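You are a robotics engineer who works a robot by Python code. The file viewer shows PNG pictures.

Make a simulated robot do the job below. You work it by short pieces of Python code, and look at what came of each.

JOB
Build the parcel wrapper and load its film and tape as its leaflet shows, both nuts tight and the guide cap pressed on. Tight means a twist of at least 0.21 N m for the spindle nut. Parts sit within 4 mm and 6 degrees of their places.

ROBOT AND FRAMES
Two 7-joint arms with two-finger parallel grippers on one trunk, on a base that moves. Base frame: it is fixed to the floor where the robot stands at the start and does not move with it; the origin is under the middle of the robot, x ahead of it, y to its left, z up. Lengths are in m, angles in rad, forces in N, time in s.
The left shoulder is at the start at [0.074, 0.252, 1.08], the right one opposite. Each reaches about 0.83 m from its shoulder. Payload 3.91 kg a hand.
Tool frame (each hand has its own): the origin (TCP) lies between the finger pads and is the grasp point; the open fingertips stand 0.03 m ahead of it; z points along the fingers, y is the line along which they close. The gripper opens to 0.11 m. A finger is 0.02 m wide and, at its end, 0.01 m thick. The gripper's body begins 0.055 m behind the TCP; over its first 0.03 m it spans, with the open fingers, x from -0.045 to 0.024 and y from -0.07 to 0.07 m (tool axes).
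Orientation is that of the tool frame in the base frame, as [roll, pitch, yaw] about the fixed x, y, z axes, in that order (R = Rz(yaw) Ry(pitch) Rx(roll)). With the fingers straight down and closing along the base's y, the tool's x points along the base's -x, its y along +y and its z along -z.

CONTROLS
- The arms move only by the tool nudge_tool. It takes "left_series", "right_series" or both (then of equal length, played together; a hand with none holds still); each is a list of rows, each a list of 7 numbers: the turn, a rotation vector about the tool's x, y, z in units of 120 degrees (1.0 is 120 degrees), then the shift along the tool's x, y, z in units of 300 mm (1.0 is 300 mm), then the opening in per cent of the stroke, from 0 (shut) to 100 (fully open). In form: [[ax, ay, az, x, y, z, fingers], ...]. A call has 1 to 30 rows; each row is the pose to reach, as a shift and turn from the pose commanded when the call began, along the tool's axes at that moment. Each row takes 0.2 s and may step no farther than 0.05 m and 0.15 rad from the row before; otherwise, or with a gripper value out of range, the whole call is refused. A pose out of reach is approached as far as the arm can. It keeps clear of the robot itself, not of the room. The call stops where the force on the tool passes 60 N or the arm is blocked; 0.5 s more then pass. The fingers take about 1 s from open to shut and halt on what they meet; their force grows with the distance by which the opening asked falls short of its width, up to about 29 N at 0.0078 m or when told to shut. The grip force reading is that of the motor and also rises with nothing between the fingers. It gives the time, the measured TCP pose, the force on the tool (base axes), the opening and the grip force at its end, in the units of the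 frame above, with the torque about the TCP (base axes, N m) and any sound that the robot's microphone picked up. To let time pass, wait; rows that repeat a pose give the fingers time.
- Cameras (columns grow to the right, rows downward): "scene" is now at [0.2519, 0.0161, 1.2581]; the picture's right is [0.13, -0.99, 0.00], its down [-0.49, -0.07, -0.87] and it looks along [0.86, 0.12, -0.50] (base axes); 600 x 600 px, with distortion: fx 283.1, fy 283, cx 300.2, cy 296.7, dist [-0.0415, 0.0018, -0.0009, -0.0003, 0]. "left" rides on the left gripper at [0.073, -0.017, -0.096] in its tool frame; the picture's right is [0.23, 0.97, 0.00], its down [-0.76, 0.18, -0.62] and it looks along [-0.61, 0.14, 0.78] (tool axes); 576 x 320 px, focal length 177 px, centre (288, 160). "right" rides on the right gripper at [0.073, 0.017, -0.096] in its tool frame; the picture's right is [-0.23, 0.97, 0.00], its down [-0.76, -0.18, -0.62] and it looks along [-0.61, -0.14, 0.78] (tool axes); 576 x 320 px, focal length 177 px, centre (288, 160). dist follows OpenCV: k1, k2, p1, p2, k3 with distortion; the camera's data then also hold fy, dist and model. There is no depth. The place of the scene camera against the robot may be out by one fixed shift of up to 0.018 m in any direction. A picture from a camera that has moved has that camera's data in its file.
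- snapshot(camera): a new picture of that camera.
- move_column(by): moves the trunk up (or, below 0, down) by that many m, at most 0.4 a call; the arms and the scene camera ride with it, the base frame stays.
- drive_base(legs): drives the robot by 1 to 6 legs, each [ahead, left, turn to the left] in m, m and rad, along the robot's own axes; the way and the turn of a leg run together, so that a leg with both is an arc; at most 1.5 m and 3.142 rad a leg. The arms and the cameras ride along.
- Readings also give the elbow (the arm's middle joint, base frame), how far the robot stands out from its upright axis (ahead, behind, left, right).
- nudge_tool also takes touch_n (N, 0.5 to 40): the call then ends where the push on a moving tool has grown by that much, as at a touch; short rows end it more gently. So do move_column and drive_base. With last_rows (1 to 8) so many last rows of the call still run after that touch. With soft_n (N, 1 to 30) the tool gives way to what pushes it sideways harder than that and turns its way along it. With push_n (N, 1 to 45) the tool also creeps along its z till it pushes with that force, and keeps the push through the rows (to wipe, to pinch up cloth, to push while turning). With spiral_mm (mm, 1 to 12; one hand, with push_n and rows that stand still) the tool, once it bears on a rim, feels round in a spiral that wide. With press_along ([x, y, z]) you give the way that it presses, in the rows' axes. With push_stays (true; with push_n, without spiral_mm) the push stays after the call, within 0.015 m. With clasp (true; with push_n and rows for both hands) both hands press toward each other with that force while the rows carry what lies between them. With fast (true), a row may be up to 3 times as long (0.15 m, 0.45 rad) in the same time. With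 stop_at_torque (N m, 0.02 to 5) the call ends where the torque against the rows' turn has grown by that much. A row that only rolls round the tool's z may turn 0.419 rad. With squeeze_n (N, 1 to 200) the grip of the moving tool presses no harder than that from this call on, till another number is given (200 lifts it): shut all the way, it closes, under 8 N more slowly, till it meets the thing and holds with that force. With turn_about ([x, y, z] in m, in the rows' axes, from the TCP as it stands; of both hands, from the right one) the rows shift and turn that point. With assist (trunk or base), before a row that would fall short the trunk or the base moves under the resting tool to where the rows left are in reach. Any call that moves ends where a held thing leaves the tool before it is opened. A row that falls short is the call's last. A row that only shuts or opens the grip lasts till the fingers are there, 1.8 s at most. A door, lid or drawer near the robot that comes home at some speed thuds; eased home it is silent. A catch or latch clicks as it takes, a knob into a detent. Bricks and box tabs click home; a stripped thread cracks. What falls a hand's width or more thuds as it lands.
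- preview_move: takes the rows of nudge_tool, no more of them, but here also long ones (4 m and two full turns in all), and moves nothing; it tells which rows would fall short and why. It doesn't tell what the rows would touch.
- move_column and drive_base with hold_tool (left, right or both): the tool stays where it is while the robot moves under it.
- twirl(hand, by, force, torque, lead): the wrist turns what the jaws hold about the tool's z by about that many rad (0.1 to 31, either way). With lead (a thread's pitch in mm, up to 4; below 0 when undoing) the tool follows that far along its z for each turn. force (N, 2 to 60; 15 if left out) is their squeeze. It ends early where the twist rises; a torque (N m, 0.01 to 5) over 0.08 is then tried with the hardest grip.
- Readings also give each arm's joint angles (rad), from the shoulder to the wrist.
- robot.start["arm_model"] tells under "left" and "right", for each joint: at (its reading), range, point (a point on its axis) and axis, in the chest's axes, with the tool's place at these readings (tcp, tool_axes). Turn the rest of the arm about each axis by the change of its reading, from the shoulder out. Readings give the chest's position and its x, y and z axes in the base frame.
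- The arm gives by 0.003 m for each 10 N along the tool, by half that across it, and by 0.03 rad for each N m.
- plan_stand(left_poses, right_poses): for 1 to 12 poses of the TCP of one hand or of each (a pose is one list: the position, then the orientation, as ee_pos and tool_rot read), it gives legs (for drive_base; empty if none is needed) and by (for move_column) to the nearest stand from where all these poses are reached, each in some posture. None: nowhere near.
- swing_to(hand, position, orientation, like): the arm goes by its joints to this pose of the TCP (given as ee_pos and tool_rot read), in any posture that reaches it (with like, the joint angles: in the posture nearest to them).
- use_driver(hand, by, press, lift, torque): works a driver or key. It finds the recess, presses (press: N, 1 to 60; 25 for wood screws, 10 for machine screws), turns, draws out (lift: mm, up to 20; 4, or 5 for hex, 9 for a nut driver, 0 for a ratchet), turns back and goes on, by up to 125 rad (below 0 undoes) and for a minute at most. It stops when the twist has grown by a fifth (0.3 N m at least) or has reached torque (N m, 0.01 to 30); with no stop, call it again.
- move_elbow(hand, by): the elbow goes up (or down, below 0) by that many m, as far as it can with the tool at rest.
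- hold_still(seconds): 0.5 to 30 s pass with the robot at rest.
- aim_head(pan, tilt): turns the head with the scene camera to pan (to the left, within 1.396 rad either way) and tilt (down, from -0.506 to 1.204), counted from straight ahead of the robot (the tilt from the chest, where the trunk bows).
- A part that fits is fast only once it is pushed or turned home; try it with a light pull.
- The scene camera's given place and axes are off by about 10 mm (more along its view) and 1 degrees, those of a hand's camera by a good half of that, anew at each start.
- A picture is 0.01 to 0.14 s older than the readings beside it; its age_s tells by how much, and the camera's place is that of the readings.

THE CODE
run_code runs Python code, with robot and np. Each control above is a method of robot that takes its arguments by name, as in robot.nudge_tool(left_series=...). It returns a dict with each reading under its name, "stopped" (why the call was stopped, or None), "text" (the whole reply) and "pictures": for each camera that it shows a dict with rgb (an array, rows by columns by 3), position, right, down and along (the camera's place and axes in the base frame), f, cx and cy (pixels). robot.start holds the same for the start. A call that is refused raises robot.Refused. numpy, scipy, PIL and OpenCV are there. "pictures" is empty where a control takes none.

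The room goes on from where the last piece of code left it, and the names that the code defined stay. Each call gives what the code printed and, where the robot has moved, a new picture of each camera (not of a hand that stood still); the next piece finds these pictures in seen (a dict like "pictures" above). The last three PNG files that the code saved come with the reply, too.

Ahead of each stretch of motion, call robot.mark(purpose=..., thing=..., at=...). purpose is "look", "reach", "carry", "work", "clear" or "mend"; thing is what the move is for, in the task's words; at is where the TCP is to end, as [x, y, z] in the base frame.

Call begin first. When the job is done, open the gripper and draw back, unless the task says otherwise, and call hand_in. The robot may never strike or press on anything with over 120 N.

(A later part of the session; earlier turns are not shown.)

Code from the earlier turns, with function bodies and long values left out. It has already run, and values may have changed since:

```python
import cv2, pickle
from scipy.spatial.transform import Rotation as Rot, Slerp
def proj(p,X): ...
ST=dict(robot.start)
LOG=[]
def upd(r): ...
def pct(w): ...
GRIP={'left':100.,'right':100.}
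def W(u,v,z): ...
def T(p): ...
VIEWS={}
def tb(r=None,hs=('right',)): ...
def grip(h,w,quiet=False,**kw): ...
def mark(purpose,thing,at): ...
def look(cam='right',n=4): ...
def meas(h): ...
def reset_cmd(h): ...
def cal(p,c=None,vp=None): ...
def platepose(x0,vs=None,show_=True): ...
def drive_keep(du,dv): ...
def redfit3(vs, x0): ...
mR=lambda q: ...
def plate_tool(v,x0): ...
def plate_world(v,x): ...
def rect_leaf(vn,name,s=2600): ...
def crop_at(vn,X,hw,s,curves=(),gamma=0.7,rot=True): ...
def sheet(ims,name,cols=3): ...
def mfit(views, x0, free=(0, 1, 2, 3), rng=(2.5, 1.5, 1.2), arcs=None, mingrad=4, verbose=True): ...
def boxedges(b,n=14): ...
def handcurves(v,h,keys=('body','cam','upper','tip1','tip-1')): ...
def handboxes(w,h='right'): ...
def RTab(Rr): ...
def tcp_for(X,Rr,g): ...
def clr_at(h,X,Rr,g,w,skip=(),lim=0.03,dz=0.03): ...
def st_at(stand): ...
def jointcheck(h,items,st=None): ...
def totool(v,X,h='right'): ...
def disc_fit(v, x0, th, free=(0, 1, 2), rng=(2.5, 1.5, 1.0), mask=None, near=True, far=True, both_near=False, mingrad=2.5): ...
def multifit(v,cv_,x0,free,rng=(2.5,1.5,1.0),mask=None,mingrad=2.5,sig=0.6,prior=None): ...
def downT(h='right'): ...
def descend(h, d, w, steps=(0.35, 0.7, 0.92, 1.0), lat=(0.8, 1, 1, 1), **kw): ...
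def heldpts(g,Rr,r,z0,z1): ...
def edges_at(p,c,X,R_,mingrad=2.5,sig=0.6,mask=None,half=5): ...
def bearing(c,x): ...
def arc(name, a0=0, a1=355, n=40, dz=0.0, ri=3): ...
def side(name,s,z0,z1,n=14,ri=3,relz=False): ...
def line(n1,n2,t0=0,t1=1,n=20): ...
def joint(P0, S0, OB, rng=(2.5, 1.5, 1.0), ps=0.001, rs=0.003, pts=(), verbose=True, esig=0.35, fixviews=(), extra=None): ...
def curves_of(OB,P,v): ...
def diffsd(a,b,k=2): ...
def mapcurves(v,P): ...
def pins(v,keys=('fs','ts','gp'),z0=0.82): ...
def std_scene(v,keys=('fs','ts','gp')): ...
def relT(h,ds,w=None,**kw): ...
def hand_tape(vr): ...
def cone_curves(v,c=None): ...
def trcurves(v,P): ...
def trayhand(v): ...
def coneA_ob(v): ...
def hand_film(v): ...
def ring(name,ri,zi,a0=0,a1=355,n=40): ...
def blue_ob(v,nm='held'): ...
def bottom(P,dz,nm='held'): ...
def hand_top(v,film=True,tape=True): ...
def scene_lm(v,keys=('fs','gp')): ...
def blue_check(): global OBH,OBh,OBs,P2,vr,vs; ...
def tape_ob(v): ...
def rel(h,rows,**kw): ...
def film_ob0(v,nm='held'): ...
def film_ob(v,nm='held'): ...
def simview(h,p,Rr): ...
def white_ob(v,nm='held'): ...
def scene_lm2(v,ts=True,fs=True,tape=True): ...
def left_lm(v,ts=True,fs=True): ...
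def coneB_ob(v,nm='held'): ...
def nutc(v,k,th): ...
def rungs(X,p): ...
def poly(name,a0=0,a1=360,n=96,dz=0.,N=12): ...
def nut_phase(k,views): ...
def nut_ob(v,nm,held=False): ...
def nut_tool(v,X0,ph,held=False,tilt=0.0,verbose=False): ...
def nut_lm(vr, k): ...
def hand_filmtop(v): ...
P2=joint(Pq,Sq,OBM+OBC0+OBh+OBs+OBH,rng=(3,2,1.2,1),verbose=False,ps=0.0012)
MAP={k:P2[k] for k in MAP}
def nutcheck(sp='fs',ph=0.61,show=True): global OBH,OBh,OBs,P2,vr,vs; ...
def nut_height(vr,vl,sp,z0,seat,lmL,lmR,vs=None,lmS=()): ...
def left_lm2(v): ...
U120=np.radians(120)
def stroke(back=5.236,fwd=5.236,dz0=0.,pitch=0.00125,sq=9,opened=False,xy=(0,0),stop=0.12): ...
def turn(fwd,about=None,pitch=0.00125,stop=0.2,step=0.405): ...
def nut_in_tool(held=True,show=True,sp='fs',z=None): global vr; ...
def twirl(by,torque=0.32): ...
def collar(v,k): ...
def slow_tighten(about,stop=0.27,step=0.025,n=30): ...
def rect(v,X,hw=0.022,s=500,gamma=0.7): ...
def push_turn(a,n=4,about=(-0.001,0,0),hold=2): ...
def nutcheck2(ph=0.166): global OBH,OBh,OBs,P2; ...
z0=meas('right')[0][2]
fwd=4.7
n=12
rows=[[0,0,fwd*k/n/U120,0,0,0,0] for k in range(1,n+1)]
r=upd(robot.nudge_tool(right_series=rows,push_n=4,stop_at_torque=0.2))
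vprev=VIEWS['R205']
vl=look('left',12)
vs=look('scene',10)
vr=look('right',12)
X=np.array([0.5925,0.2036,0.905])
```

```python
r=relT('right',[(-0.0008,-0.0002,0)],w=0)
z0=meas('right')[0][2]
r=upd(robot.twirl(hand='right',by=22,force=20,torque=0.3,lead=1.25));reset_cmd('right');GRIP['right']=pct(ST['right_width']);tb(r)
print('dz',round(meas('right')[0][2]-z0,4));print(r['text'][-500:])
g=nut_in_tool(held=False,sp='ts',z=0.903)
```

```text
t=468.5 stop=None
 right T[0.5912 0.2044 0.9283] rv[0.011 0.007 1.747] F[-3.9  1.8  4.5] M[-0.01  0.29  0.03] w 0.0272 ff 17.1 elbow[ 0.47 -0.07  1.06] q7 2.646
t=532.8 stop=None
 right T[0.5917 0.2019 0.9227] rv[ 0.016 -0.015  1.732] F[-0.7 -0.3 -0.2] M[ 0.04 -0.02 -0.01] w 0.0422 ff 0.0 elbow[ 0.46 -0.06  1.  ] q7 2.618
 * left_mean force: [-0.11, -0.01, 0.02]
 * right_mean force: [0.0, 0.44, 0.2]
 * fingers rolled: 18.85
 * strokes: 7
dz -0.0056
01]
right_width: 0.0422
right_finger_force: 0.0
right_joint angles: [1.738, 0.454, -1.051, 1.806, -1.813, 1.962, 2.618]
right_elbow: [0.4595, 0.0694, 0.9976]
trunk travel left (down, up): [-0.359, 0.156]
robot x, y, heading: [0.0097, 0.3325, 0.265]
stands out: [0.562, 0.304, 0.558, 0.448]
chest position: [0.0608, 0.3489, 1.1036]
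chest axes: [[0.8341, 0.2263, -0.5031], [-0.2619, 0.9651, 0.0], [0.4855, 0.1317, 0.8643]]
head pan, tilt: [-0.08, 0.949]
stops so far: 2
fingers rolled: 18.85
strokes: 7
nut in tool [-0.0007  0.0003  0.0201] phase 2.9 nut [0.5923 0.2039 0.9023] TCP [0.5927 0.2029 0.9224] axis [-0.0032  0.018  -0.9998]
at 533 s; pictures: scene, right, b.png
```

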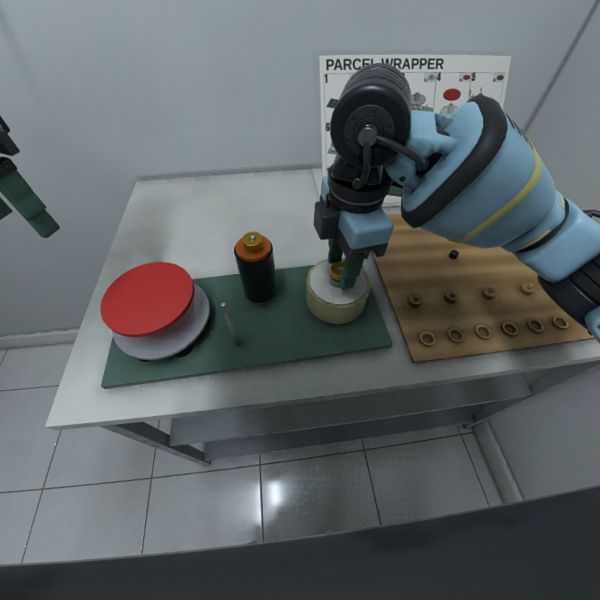

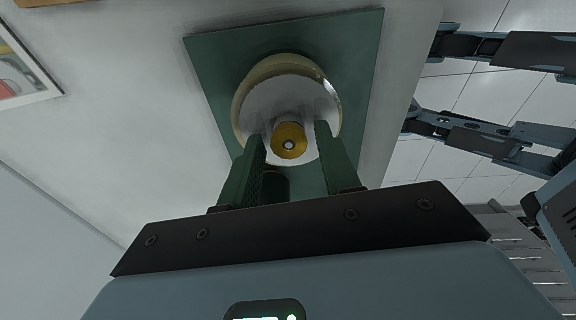

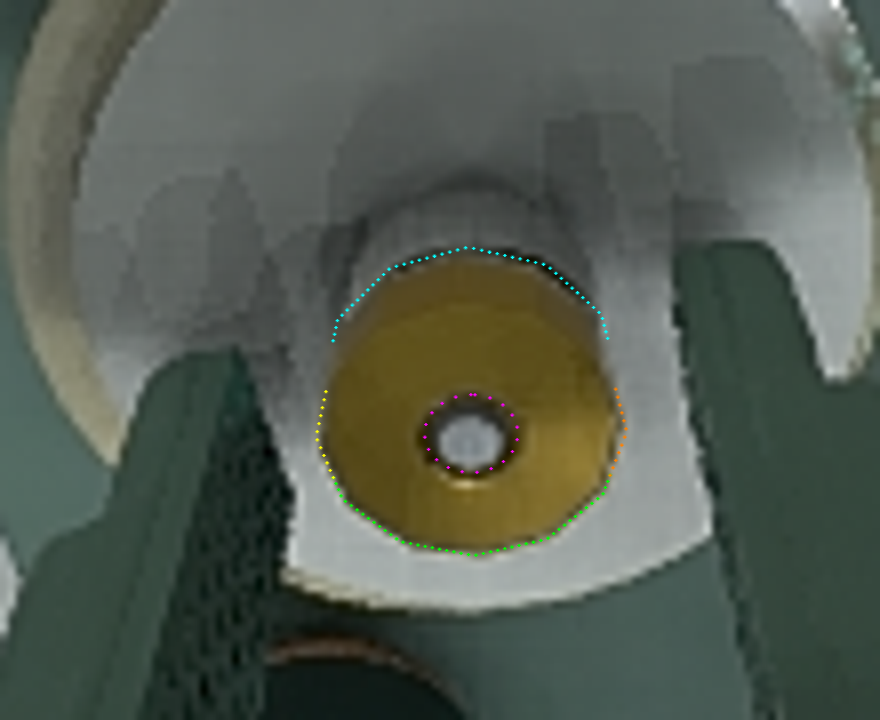

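```python
p0,R0=meas('right');zt=R0.apply([0,0,1]);tiltv=np.cross(zt,[0,0,-1.])*0.75
back=np.radians(272.9);n=12;o=pct(0.042);d=W(-0.0002,0.0010,-0.0003)
rows=[]
for k in range(1,n+1):
    Rk=Rot.from_rotvec(tiltv*k/n)*R0*Rot.from_rotvec([0,0,-back*k/n]);rows.append(list((R0.inv()*Rk).as_rotvec()/U120)+list(R0.inv().apply(d*k/n)/0.3)+[o])
print(robot.preview_move(right_series=rows)['text'])
try:
    r=upd(robot.nudge_tool(right_series=rows));GRIP['right']=o;reset_cmd('right');tb(r);print(r['right_joint angles'])
    g=nut_in_tool(held=False,sp='ts',z=0.9025)
except robot.Refused as e: print('refused',e)
```

```text
right hand would fall short: row 8, 9, 10, 11, 12 (row 8: joint 3, 7 at its end (1 is at the shoulder); short by 0.001 m and 2.356 rad; another posture of the arm reaches the last pose; with assist the robot looks for a place from which the rows are in reach)
t=535.6 stop=None
 right T[0.5907 0.2044 0.9219] rv[0.    0.003 0.217] F[-0.3 -1.1  0.9] M[0.03 0.02 0.01] w 0.0422 ff 0.1 elbow[ 0.47 -0.08  1.07] q7 -2.103
[1.993, 0.527, -1.393, 1.803, -1.627, 1.714, -2.103]
nut in tool [-0.0017 -0.0007  0.021 ] phase 2.0 nut [0.5916 0.2036 0.9026] TCP [0.5898 0.2038 0.9236] axis [ 0.0006 -0.0005 -1.    ]
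at 536 s; pictures: scene, right, b.png
```

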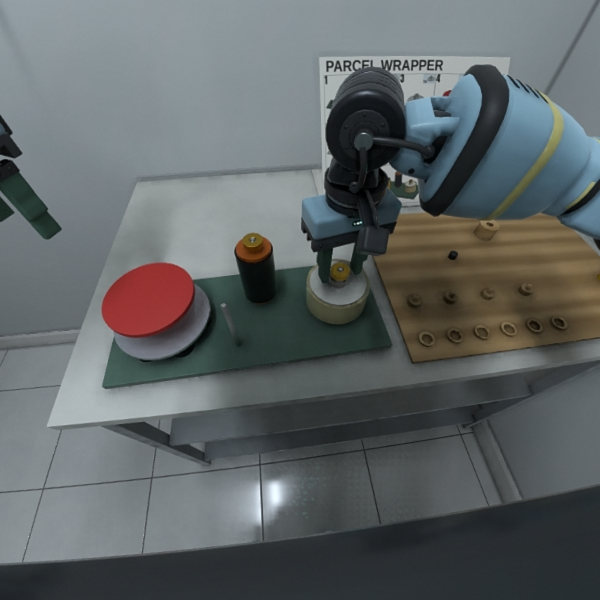

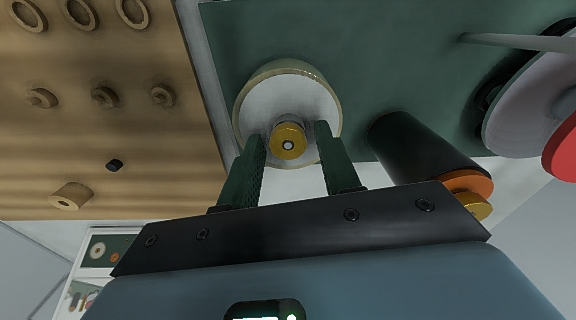

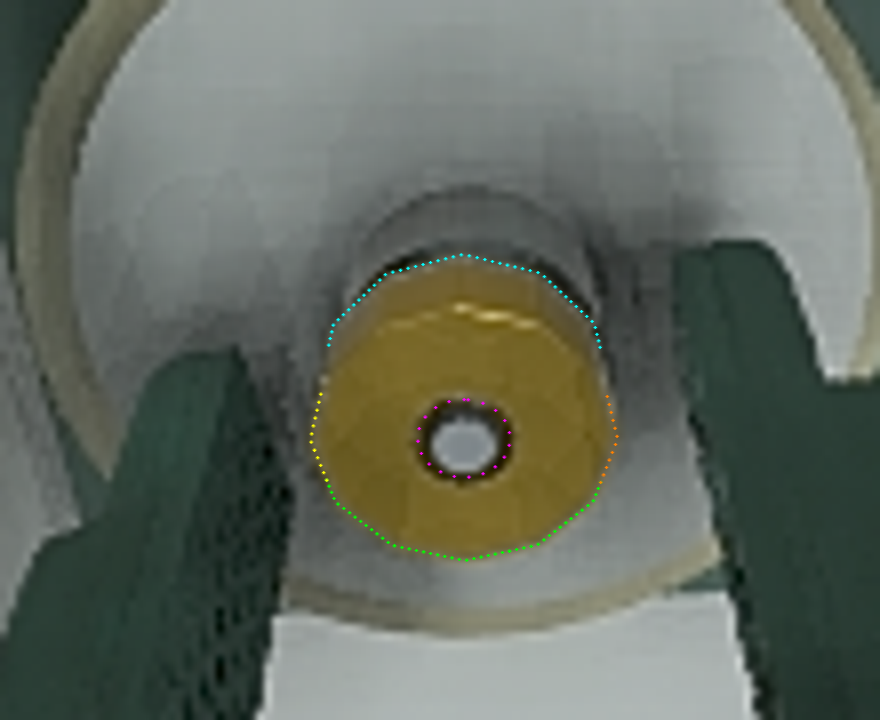

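```python
d=np.array([-0.0015,-0.0007,0.0008])/0.3
r=upd(robot.nudge_tool(right_series=[[0,0,0,*d,pct(0.038)],[0,0,0,*d,0]],squeeze_n=13));GRIP['right']=0;reset_cmd('right');tb(r)
assert 0.026<r['right_width']<0.032
q0=r['right_joint angles'][-1]
r=turn(4.5,stop=0.09,step=0.15);print('turned',r['right_joint angles'][-1]-q0)
g=nut_in_tool(held=True,sp='ts',z=0.9022)
```

```text
t=536.9 stop=None
 right T[0.5933 0.2031 0.9215] rv[-0.001  0.002  0.216] F[-0.5  0.7  0.3] M[0.01 0.03 0.  ] w 0.0276 ff 10.6 elbow[ 0.47 -0.07  1.07] q7 -2.107
t 539.4 end [0.5934 0.2027 0.922 ] F [ 0.3 -0.2 -0.3] M [-0.03  0.03 -0.1 ] w 0.0274 q7 -0.763 stopped in row 10 (right hand): the torque grew by the amount asked; the commanded pose is now the measured one
turned 1.3440000000000003
nut in tool [-0.0003  0.0006  0.0202] phase 2.3 nut [0.592  0.2027 0.9023] TCP [0.5915 0.2027 0.9226] axis [-0.0058 -0.0015 -1.    ]
at 539 s; pictures: scene, right, b.png
```

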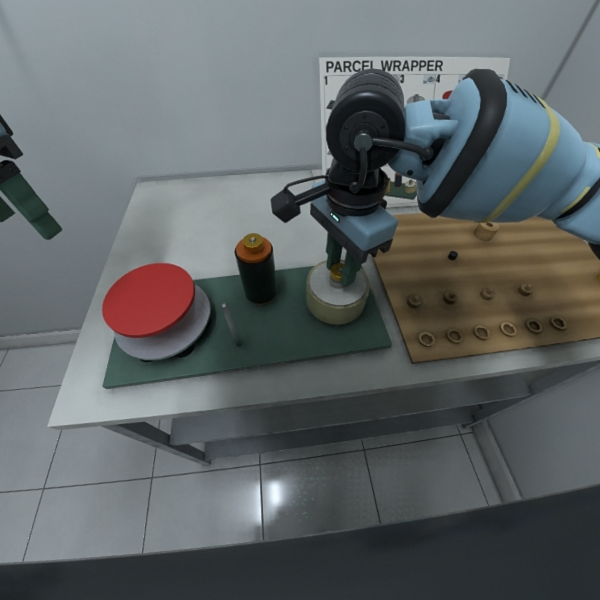

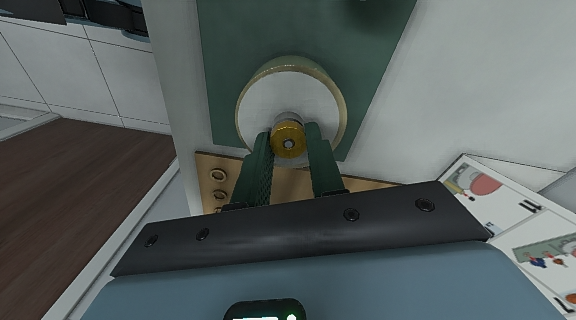

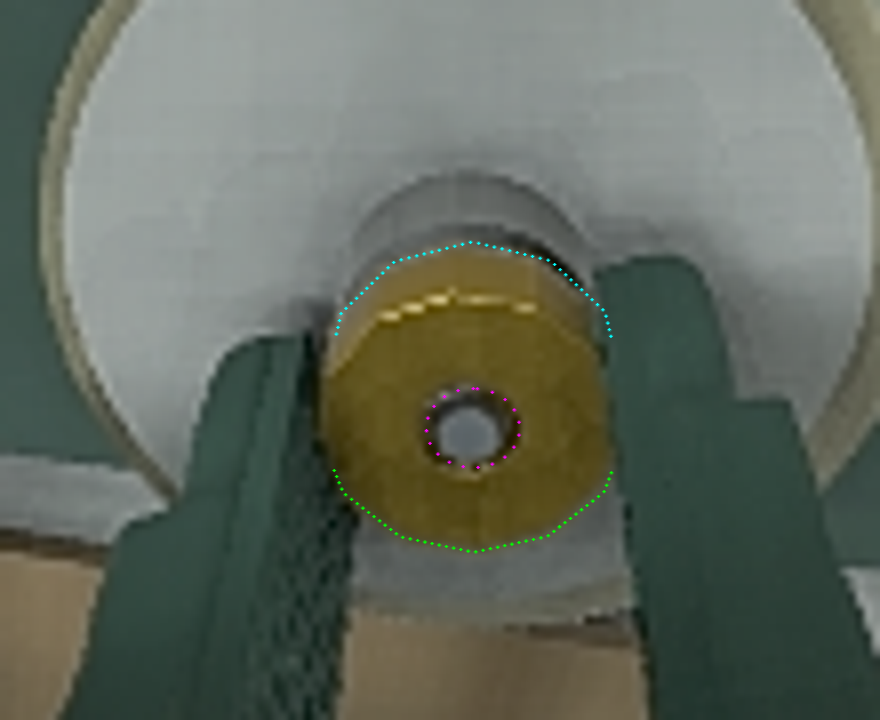

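```python
va=look('right',12)
r=grip('right',0,squeeze_n=200)
r=push_turn(0.05,n=3,about=(0,0,0))
print([l for l in r['text'].split('\n') if 'sound' in l or 'heard' in l])
```

```text
t=540.1 stop=None
 right T[0.5934 0.2027 0.922 ] rv[-0.007  0.003 -1.132] F[ 0.2  0.6 -0.2] M[0.   0.01 0.05] w 0.0269 ff 28.5 elbow[ 0.47 -0.08  1.07] q7 -0.768
 * left_mean force: [0.09, -0.23, 0.17]
 * right_mean force: [-0.14, 0.0, 0.25]
t=541.2 stop=None
 right T[0.5934 0.2026 0.922 ] rv[-0.004  0.004 -1.17 ] F[-2.8 -0.9  0.5] M[-0.01 -0.02  0.09] w 0.0269 ff 28.1 elbow[ 0.47 -0.08  1.07] q7 -0.724
 * left_mean force: [0.4, 0.08, -0.12]
 * right_mean force: [-2.95, -1.45, 0.33]
turned [0.001 0.    0.047]
[]
at 541 s; pictures: scene
```

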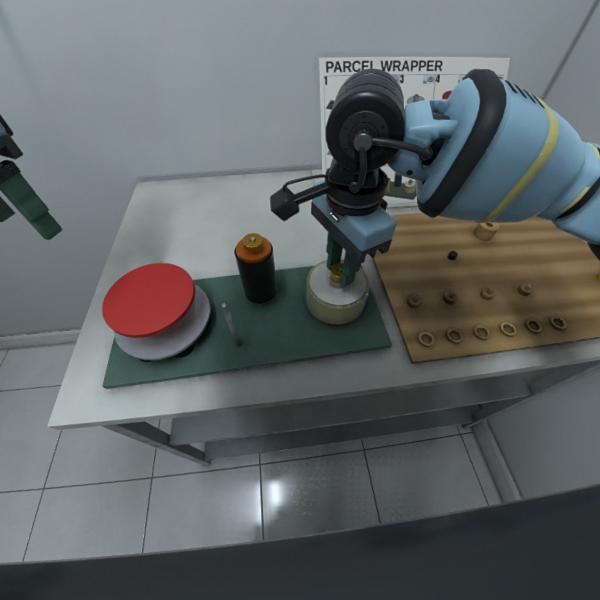

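```python
Mz=ST['right_moment'][2];tot=0
for i in range(14):
    a=0.05 if Mz<0.18 else 0.03
    r=upd(robot.nudge_tool(right_series=[[0,0,a/2/U120,0,0,0,0],[0,0,a/U120,0,0,0.00125*a/6.283/0.3,0]]));tot+=a
    Mz=r['right_moment'][2];print(r['time_s'],round(tot,2),'q7',r['right_joint angles'][-1],'M',r['right_moment'],'F',T(r['right_ft_force']).round(1),'w',r['right_width'],r['stopped'],[l for l in r['text'].split('\n') if 'sound' in l or 'heard' in l])
    if Mz>=0.3 or r['stopped'] or 'sound' in r['text']: break
reset_cmd('right')
vb=look('right',12)
Pa,_=nut_tool(va,(0.592,0.2027,0.9023),0.0,held=True);Pb,_=nut_tool(vb,(0.592,0.2027,0.9023),0.0,held=True)
sheet([rect(va,Pa['held'][:3]),rect(vb,Pb['held'][:3])],'b',2)
```

```text
541.9 0.05 q7 -0.672 M [-0.05, 0.03, 0.12] F [-0.8 -0.5  0.3] w 0.0269 None []
542.6 0.1 q7 -0.62 M [-0.08, 0.03, 0.12] F [0.3 0.  3. ] w 0.0269 None []
543.2 0.15 q7 -0.572 M [0.02, -0.01, 0.16] F [-0.3 -0.1 -0.4] w 0.0269 None []
543.9 0.2 q7 -0.52 M [0.12, 0.0, 0.17] F [-0.1 -3.   0. ] w 0.0269 None []
544.6 0.25 q7 -0.471 M [0.06, 0.01, 0.14] F [ 0.6 -2.9 -0.5] w 0.0269 None []
545.2 0.3 q7 -0.424 M [0.0, 0.02, 0.16] F [ 0.3  0.4 -0.1] w 0.0269 None []
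545.8 0.35 q7 -0.375 M [-0.02, 0.01, 0.22] F [-0.2 -0.5  0.1] w 0.0269 None []
546.4 0.38 q7 -0.346 M [-0.01, -0.04, 0.22] F [-3.3 -0.2  0.4] w 0.0269 None []
547.0 0.41 q7 -0.321 M [0.01, 0.01, 0.2] F [-3.4 -0.2  0. ] w 0.0269 None []
547.7 0.44 q7 -0.29 M [-0.04, 0.02, 0.24] F [-2.3 -0.5 -0.3] w 0.0269 None []
548.4 0.47 q7 -0.262 M [0.05, -0.02, 0.27] F [-3.3  0.1 -0.3] w 0.0269 None []
549.1 0.5 q7 -0.232 M [-0.03, -0.18, 0.28] F [-3.8 -0.6  0.4] w 0.0269 None []
549.8 0.53 q7 -0.199 M [-0.01, -0.2, 0.28] F [-4.   1.2  0.5] w 0.0269 None []
550.3 0.56 q7 -0.176 M [0.01, -0.01, 0.28] F [-1.9  0.9 -0.8] w 0.0269 None []
at 550 s; pictures: scene, right, b.png
```

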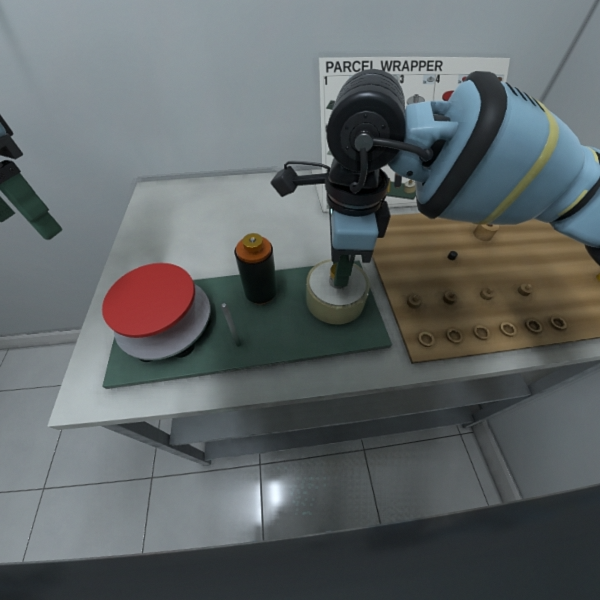

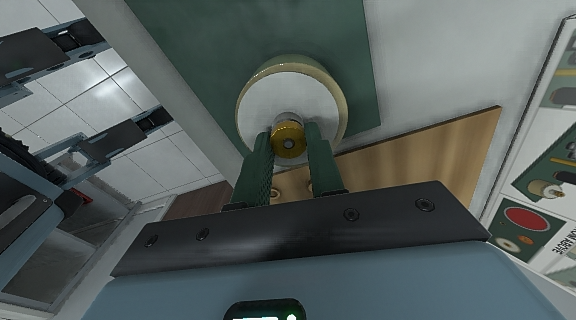

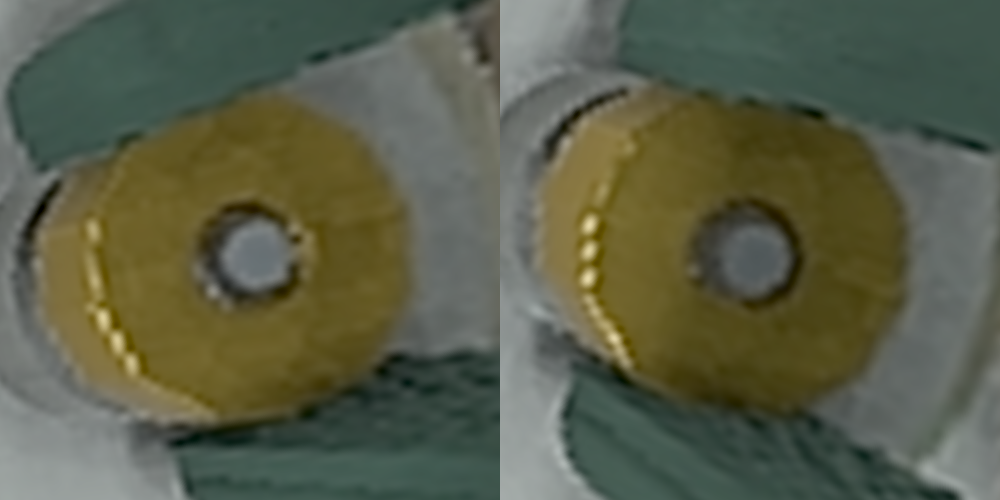

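```python
rows=[[0,0,0.04*k/U120,0,0,0,0] for k in range(1,5)];rows+=[rows[-1]]
r=upd(robot.nudge_tool(right_series=rows,stop_at_torque=0.17));reset_cmd('right');tb(r)
print([l for l in r['text'].split('\n') if 'sound' in l or 'heard' in l])
print([ (k,v) for k,v in VIEWS.items() if False])
# leaflet steps 9-11 from the clearest scene view so far
print(list(VIEWS)[:60])
```

```text
t=551.6 stop=None
 right T[0.5928 0.2024 0.9219] rv[-0.002  0.008 -1.88 ] F[-3.4 -0.1 -0.3] M[-0.04 -0.02  0.38] w 0.0269 ff 28.2 elbow[ 0.47 -0.08  1.06] q7 -0.014
[]
[]
['S1', 'R1', 'L0', 'L1', 'R0', 'S0', 'S2', 'R2', 'L2', 'R3', 'L4', 'R5', 'S6', 'R7', 'R8', 'R9', 'R10', 'R11', 'R12', 'R13', 'R14', 'R15', 'R16', 'R17', 'R18', 'R19', 'R20', 'R21', 'R22', 'R23', 'R24', 'R25', 'R26', 'R27', 'R28', 'R29', 'R30', 'R31', 'R32', 'S33', 'R34', 'R35', 'S36', 'R37', 'R38', 'S39', 'R40', 'R41', 'S42', 'R43', 'R44', 'R45', 'R46', 'R47', 'L48', 'S49', 'L50', 'R51', 'L52', 'R53']
at 552 s; pictures: scene, right
```

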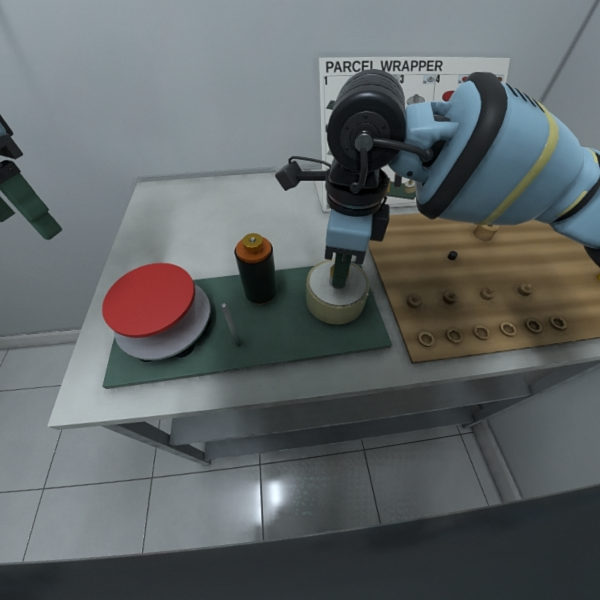

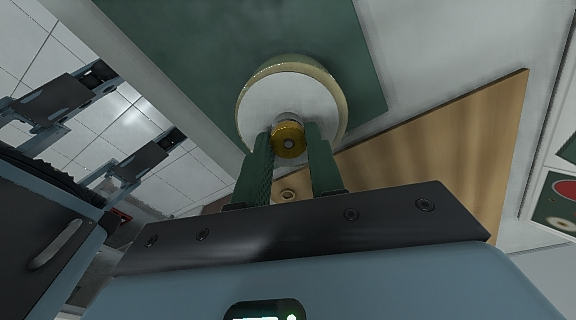

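```python
Y=np.array([0.5945,-0.356,0.86])
c=[]
for k,v in VIEWS.items():
    cc=cal(v);u=proj(cc,Y);H,Wd=v['rgb'].shape[:2];dv=(Y-cc['position'])
    if np.dot(dv,cc['along'])>0 and 10<u[0]<Wd-10 and 10<u[1]<H-10: c.append((round(float(np.linalg.norm(dv)),3),k,u.round()))
c.sort(key=lambda x:x[0]);print(c[:30])
```

```text
[(0.146, 'R37', array([68., 89.])), (0.183, 'R35', array([135.,  76.])), (0.194, 'R120', array([250., 222.])), (0.213, 'R119', array([255., 199.])), (0.253, 'R155', array([122., 227.])), (0.254, 'R28', array([150., 261.])), (0.255, 'R29', array([149., 262.])), (0.26, 'R154', array([133., 210.])), (0.264, 'R27', array([164., 232.])), (0.271, 'R55', array([ 12., 213.])), (0.273, 'R57', array([ 16., 219.])), (0.279, 'R58', array([ 47., 202.])), (0.286, 'R41', array([ 49., 175.])), (0.287, 'R53', array([ 56., 179.])), (0.295, 'R23', array([109., 265.])), (0.295, 'R24', array([109., 265.])), (0.306, 'R22', array([130., 242.])), (0.323, 'R34', array([134., 191.])), (0.328, 'R67', array([ 66., 310.])), (0.328, 'R69', array([ 70., 308.])), (0.332, 'L56', array([ 64., 197.])), (0.333, 'L59', array([ 73., 181.])), (0.334, 'R65', array([ 92., 277.])), (0.335, 'R18', array([ 76., 272.])), (0.335, 'R19', array([ 76., 272.])), (0.337, 'R72', array([101., 278.])), (0.342, 'R113', array([106., 202.])), (0.342, 'R114', array([103., 222.])), (0.344, 'R32', array([149., 207.])), (0.348, 'L54', array([ 91., 172.]))]
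at 552 s; pictures: none, as the robot has not moved
```

```python
MAP['yel']=np.array([0.5945,-0.356,0.905,0.011,0.005])
ims=[]
for k in ['R37','R35','R120','R119','R155','R28','R154','R27','R34']:
    v=VIEWS[k];cv=[side('yel',1,0.805,0.905)(MAP,cal(v)),side('yel',-1,0.805,0.905)(MAP,cal(v)),arc('yel')(MAP,cal(v))]
    ims.append(crop_at(v,(0.5945,-0.356,0.875),75,3,cv,0.7))
sheet(ims,'a',3);MAP.pop('yel')
Lf=np.array([0.90,0.0,0.87]);c=[]
for k,v in VIEWS.items():
    cc=cal(v);u=proj(cc,Lf);H,Wd=v['rgb'].shape[:2];dv=(Lf-cc['position'])
    if np.dot(dv,cc['along'])>0 and 10<u[0]<Wd-10 and 10<u[1]<H-10: c.append((round(float(np.linalg.norm(dv))/v['f'],5),k,u.round()))
c.sort(key=lambda x:x[0]);print(c[:20])
import os;print([f for f in os.listdir('.') if f.endswith('.png')])
```

```text
[(0.00136, 'R148', array([281., 287.])), (0.00141, 'R128', array([283., 264.])), (0.00142, 'R145', array([282., 263.])), (0.00143, 'R75', array([522.,  80.])), (0.00157, 'L56', array([508., 244.])), (0.00157, 'L59', array([503., 222.])), (0.00163, 'L54', array([476., 207.])), (0.00164, 'R44', array([553., 235.])), (0.00164, 'R45', array([555., 237.])), (0.00165, 'R43', array([553., 237.])), (0.00165, 'R46', array([552., 233.])), (0.00165, 'R47', array([556., 240.])), (0.00173, 'R41', array([516., 209.])), (0.00173, 'R78', array([452.,  81.])), (0.00174, 'R81', array([421., 145.])), (0.00182, 'L70', array([403., 262.])), (0.00183, 'L68', array([400., 260.])), (0.00184, 'L73', array([398., 240.])), (0.00188, 'L66', array([393., 241.])), (0.00195, 'L76', array([387., 199.]))]
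['s_left.png', 'a.png', 'c.png', 's.png', 's_scene.png', 's_right.png', 'b.png']
at 552 s; pictures: a.png
```

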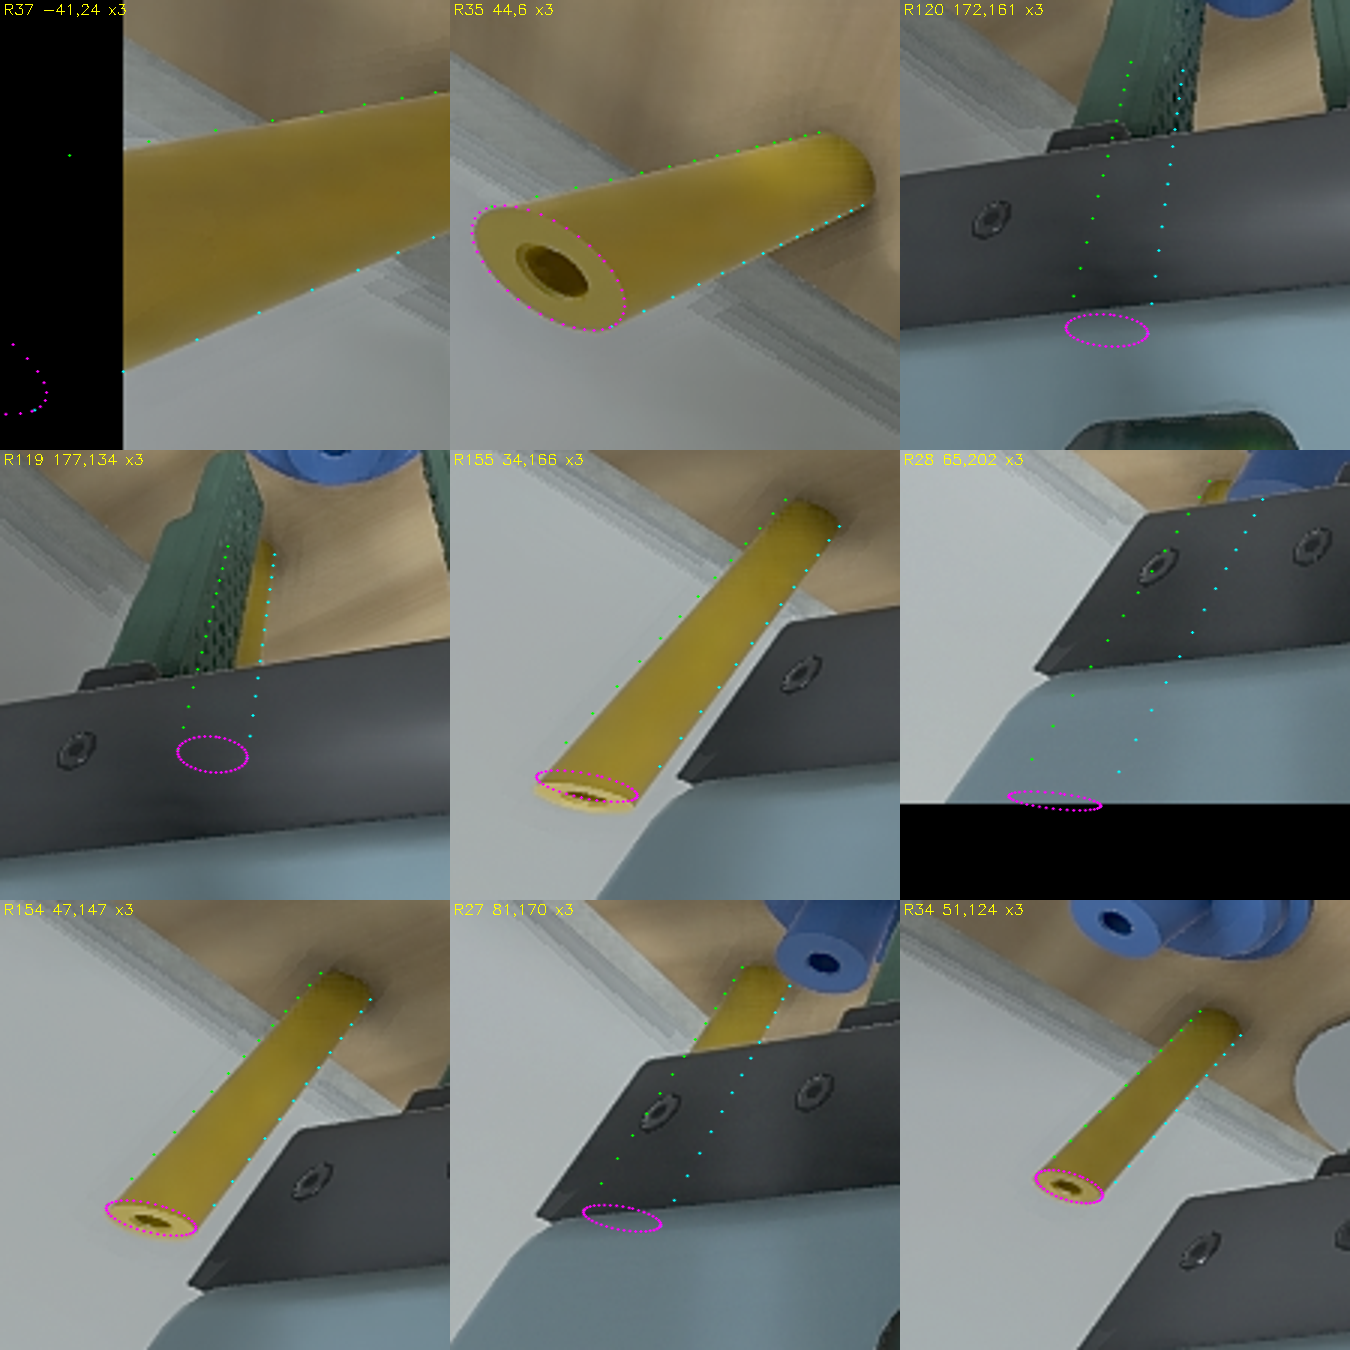

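```python
def leafrect(v,s=1400,gamma=0.8):
    c=cal(v);Vs=np.linspace(0.19,-0.255,s);hs=np.linspace(0.30,-0.005,int(s*0.305/0.445));Vv,Hh=np.meshgrid(Vs,hs)
    P=np.stack([0.867+Hh.ravel()*0.5,Vv.ravel(),0.8+Hh.ravel()*0.866],1);uv=proj(c,P).astype(np.float32).reshape(*Vv.shape,2)
    a=cv2.remap(v['rgb'].astype(np.float32),uv[...,0],uv[...,1],cv2.INTER_CUBIC);return (255*np.clip(a/255,0,1)**gamma).astype(np.uint8)
sheet([leafrect(VIEWS[k],900) for k in ['R148','R128','R75','L56']],'a',2)
sc=[k for k in VIEWS if k[0]=='S'];print(sc)
sheet([leafrect(VIEWS[k],900) for k in ['S0','S1','S2','S6']],'b',2)
```

```text
['S1', 'S0', 'S2', 'S6', 'S33', 'S36', 'S39', 'S42', 'S49', 'S62', 'S71', 'S74', 'S77', 'S80', 'S83', 'S86', 'S89', 'S91', 'S92', 'S93', 'S95', 'S101', 'S107', 'S110', 'S116', 'S122', 'S124', 'S126', 'S129', 'S132', 'S134', 'S137', 'S142', 'S144', 'S146', 'S150', 'S153', 'S157', 'S160', 'S162', 'S169', 'S172', 'S174', 'S176', 'S179', 'S182', 'S190', 'S195', 'S201', 'S204', 'S206', 'S209']
at 552 s; pictures: a.png, b.png
```

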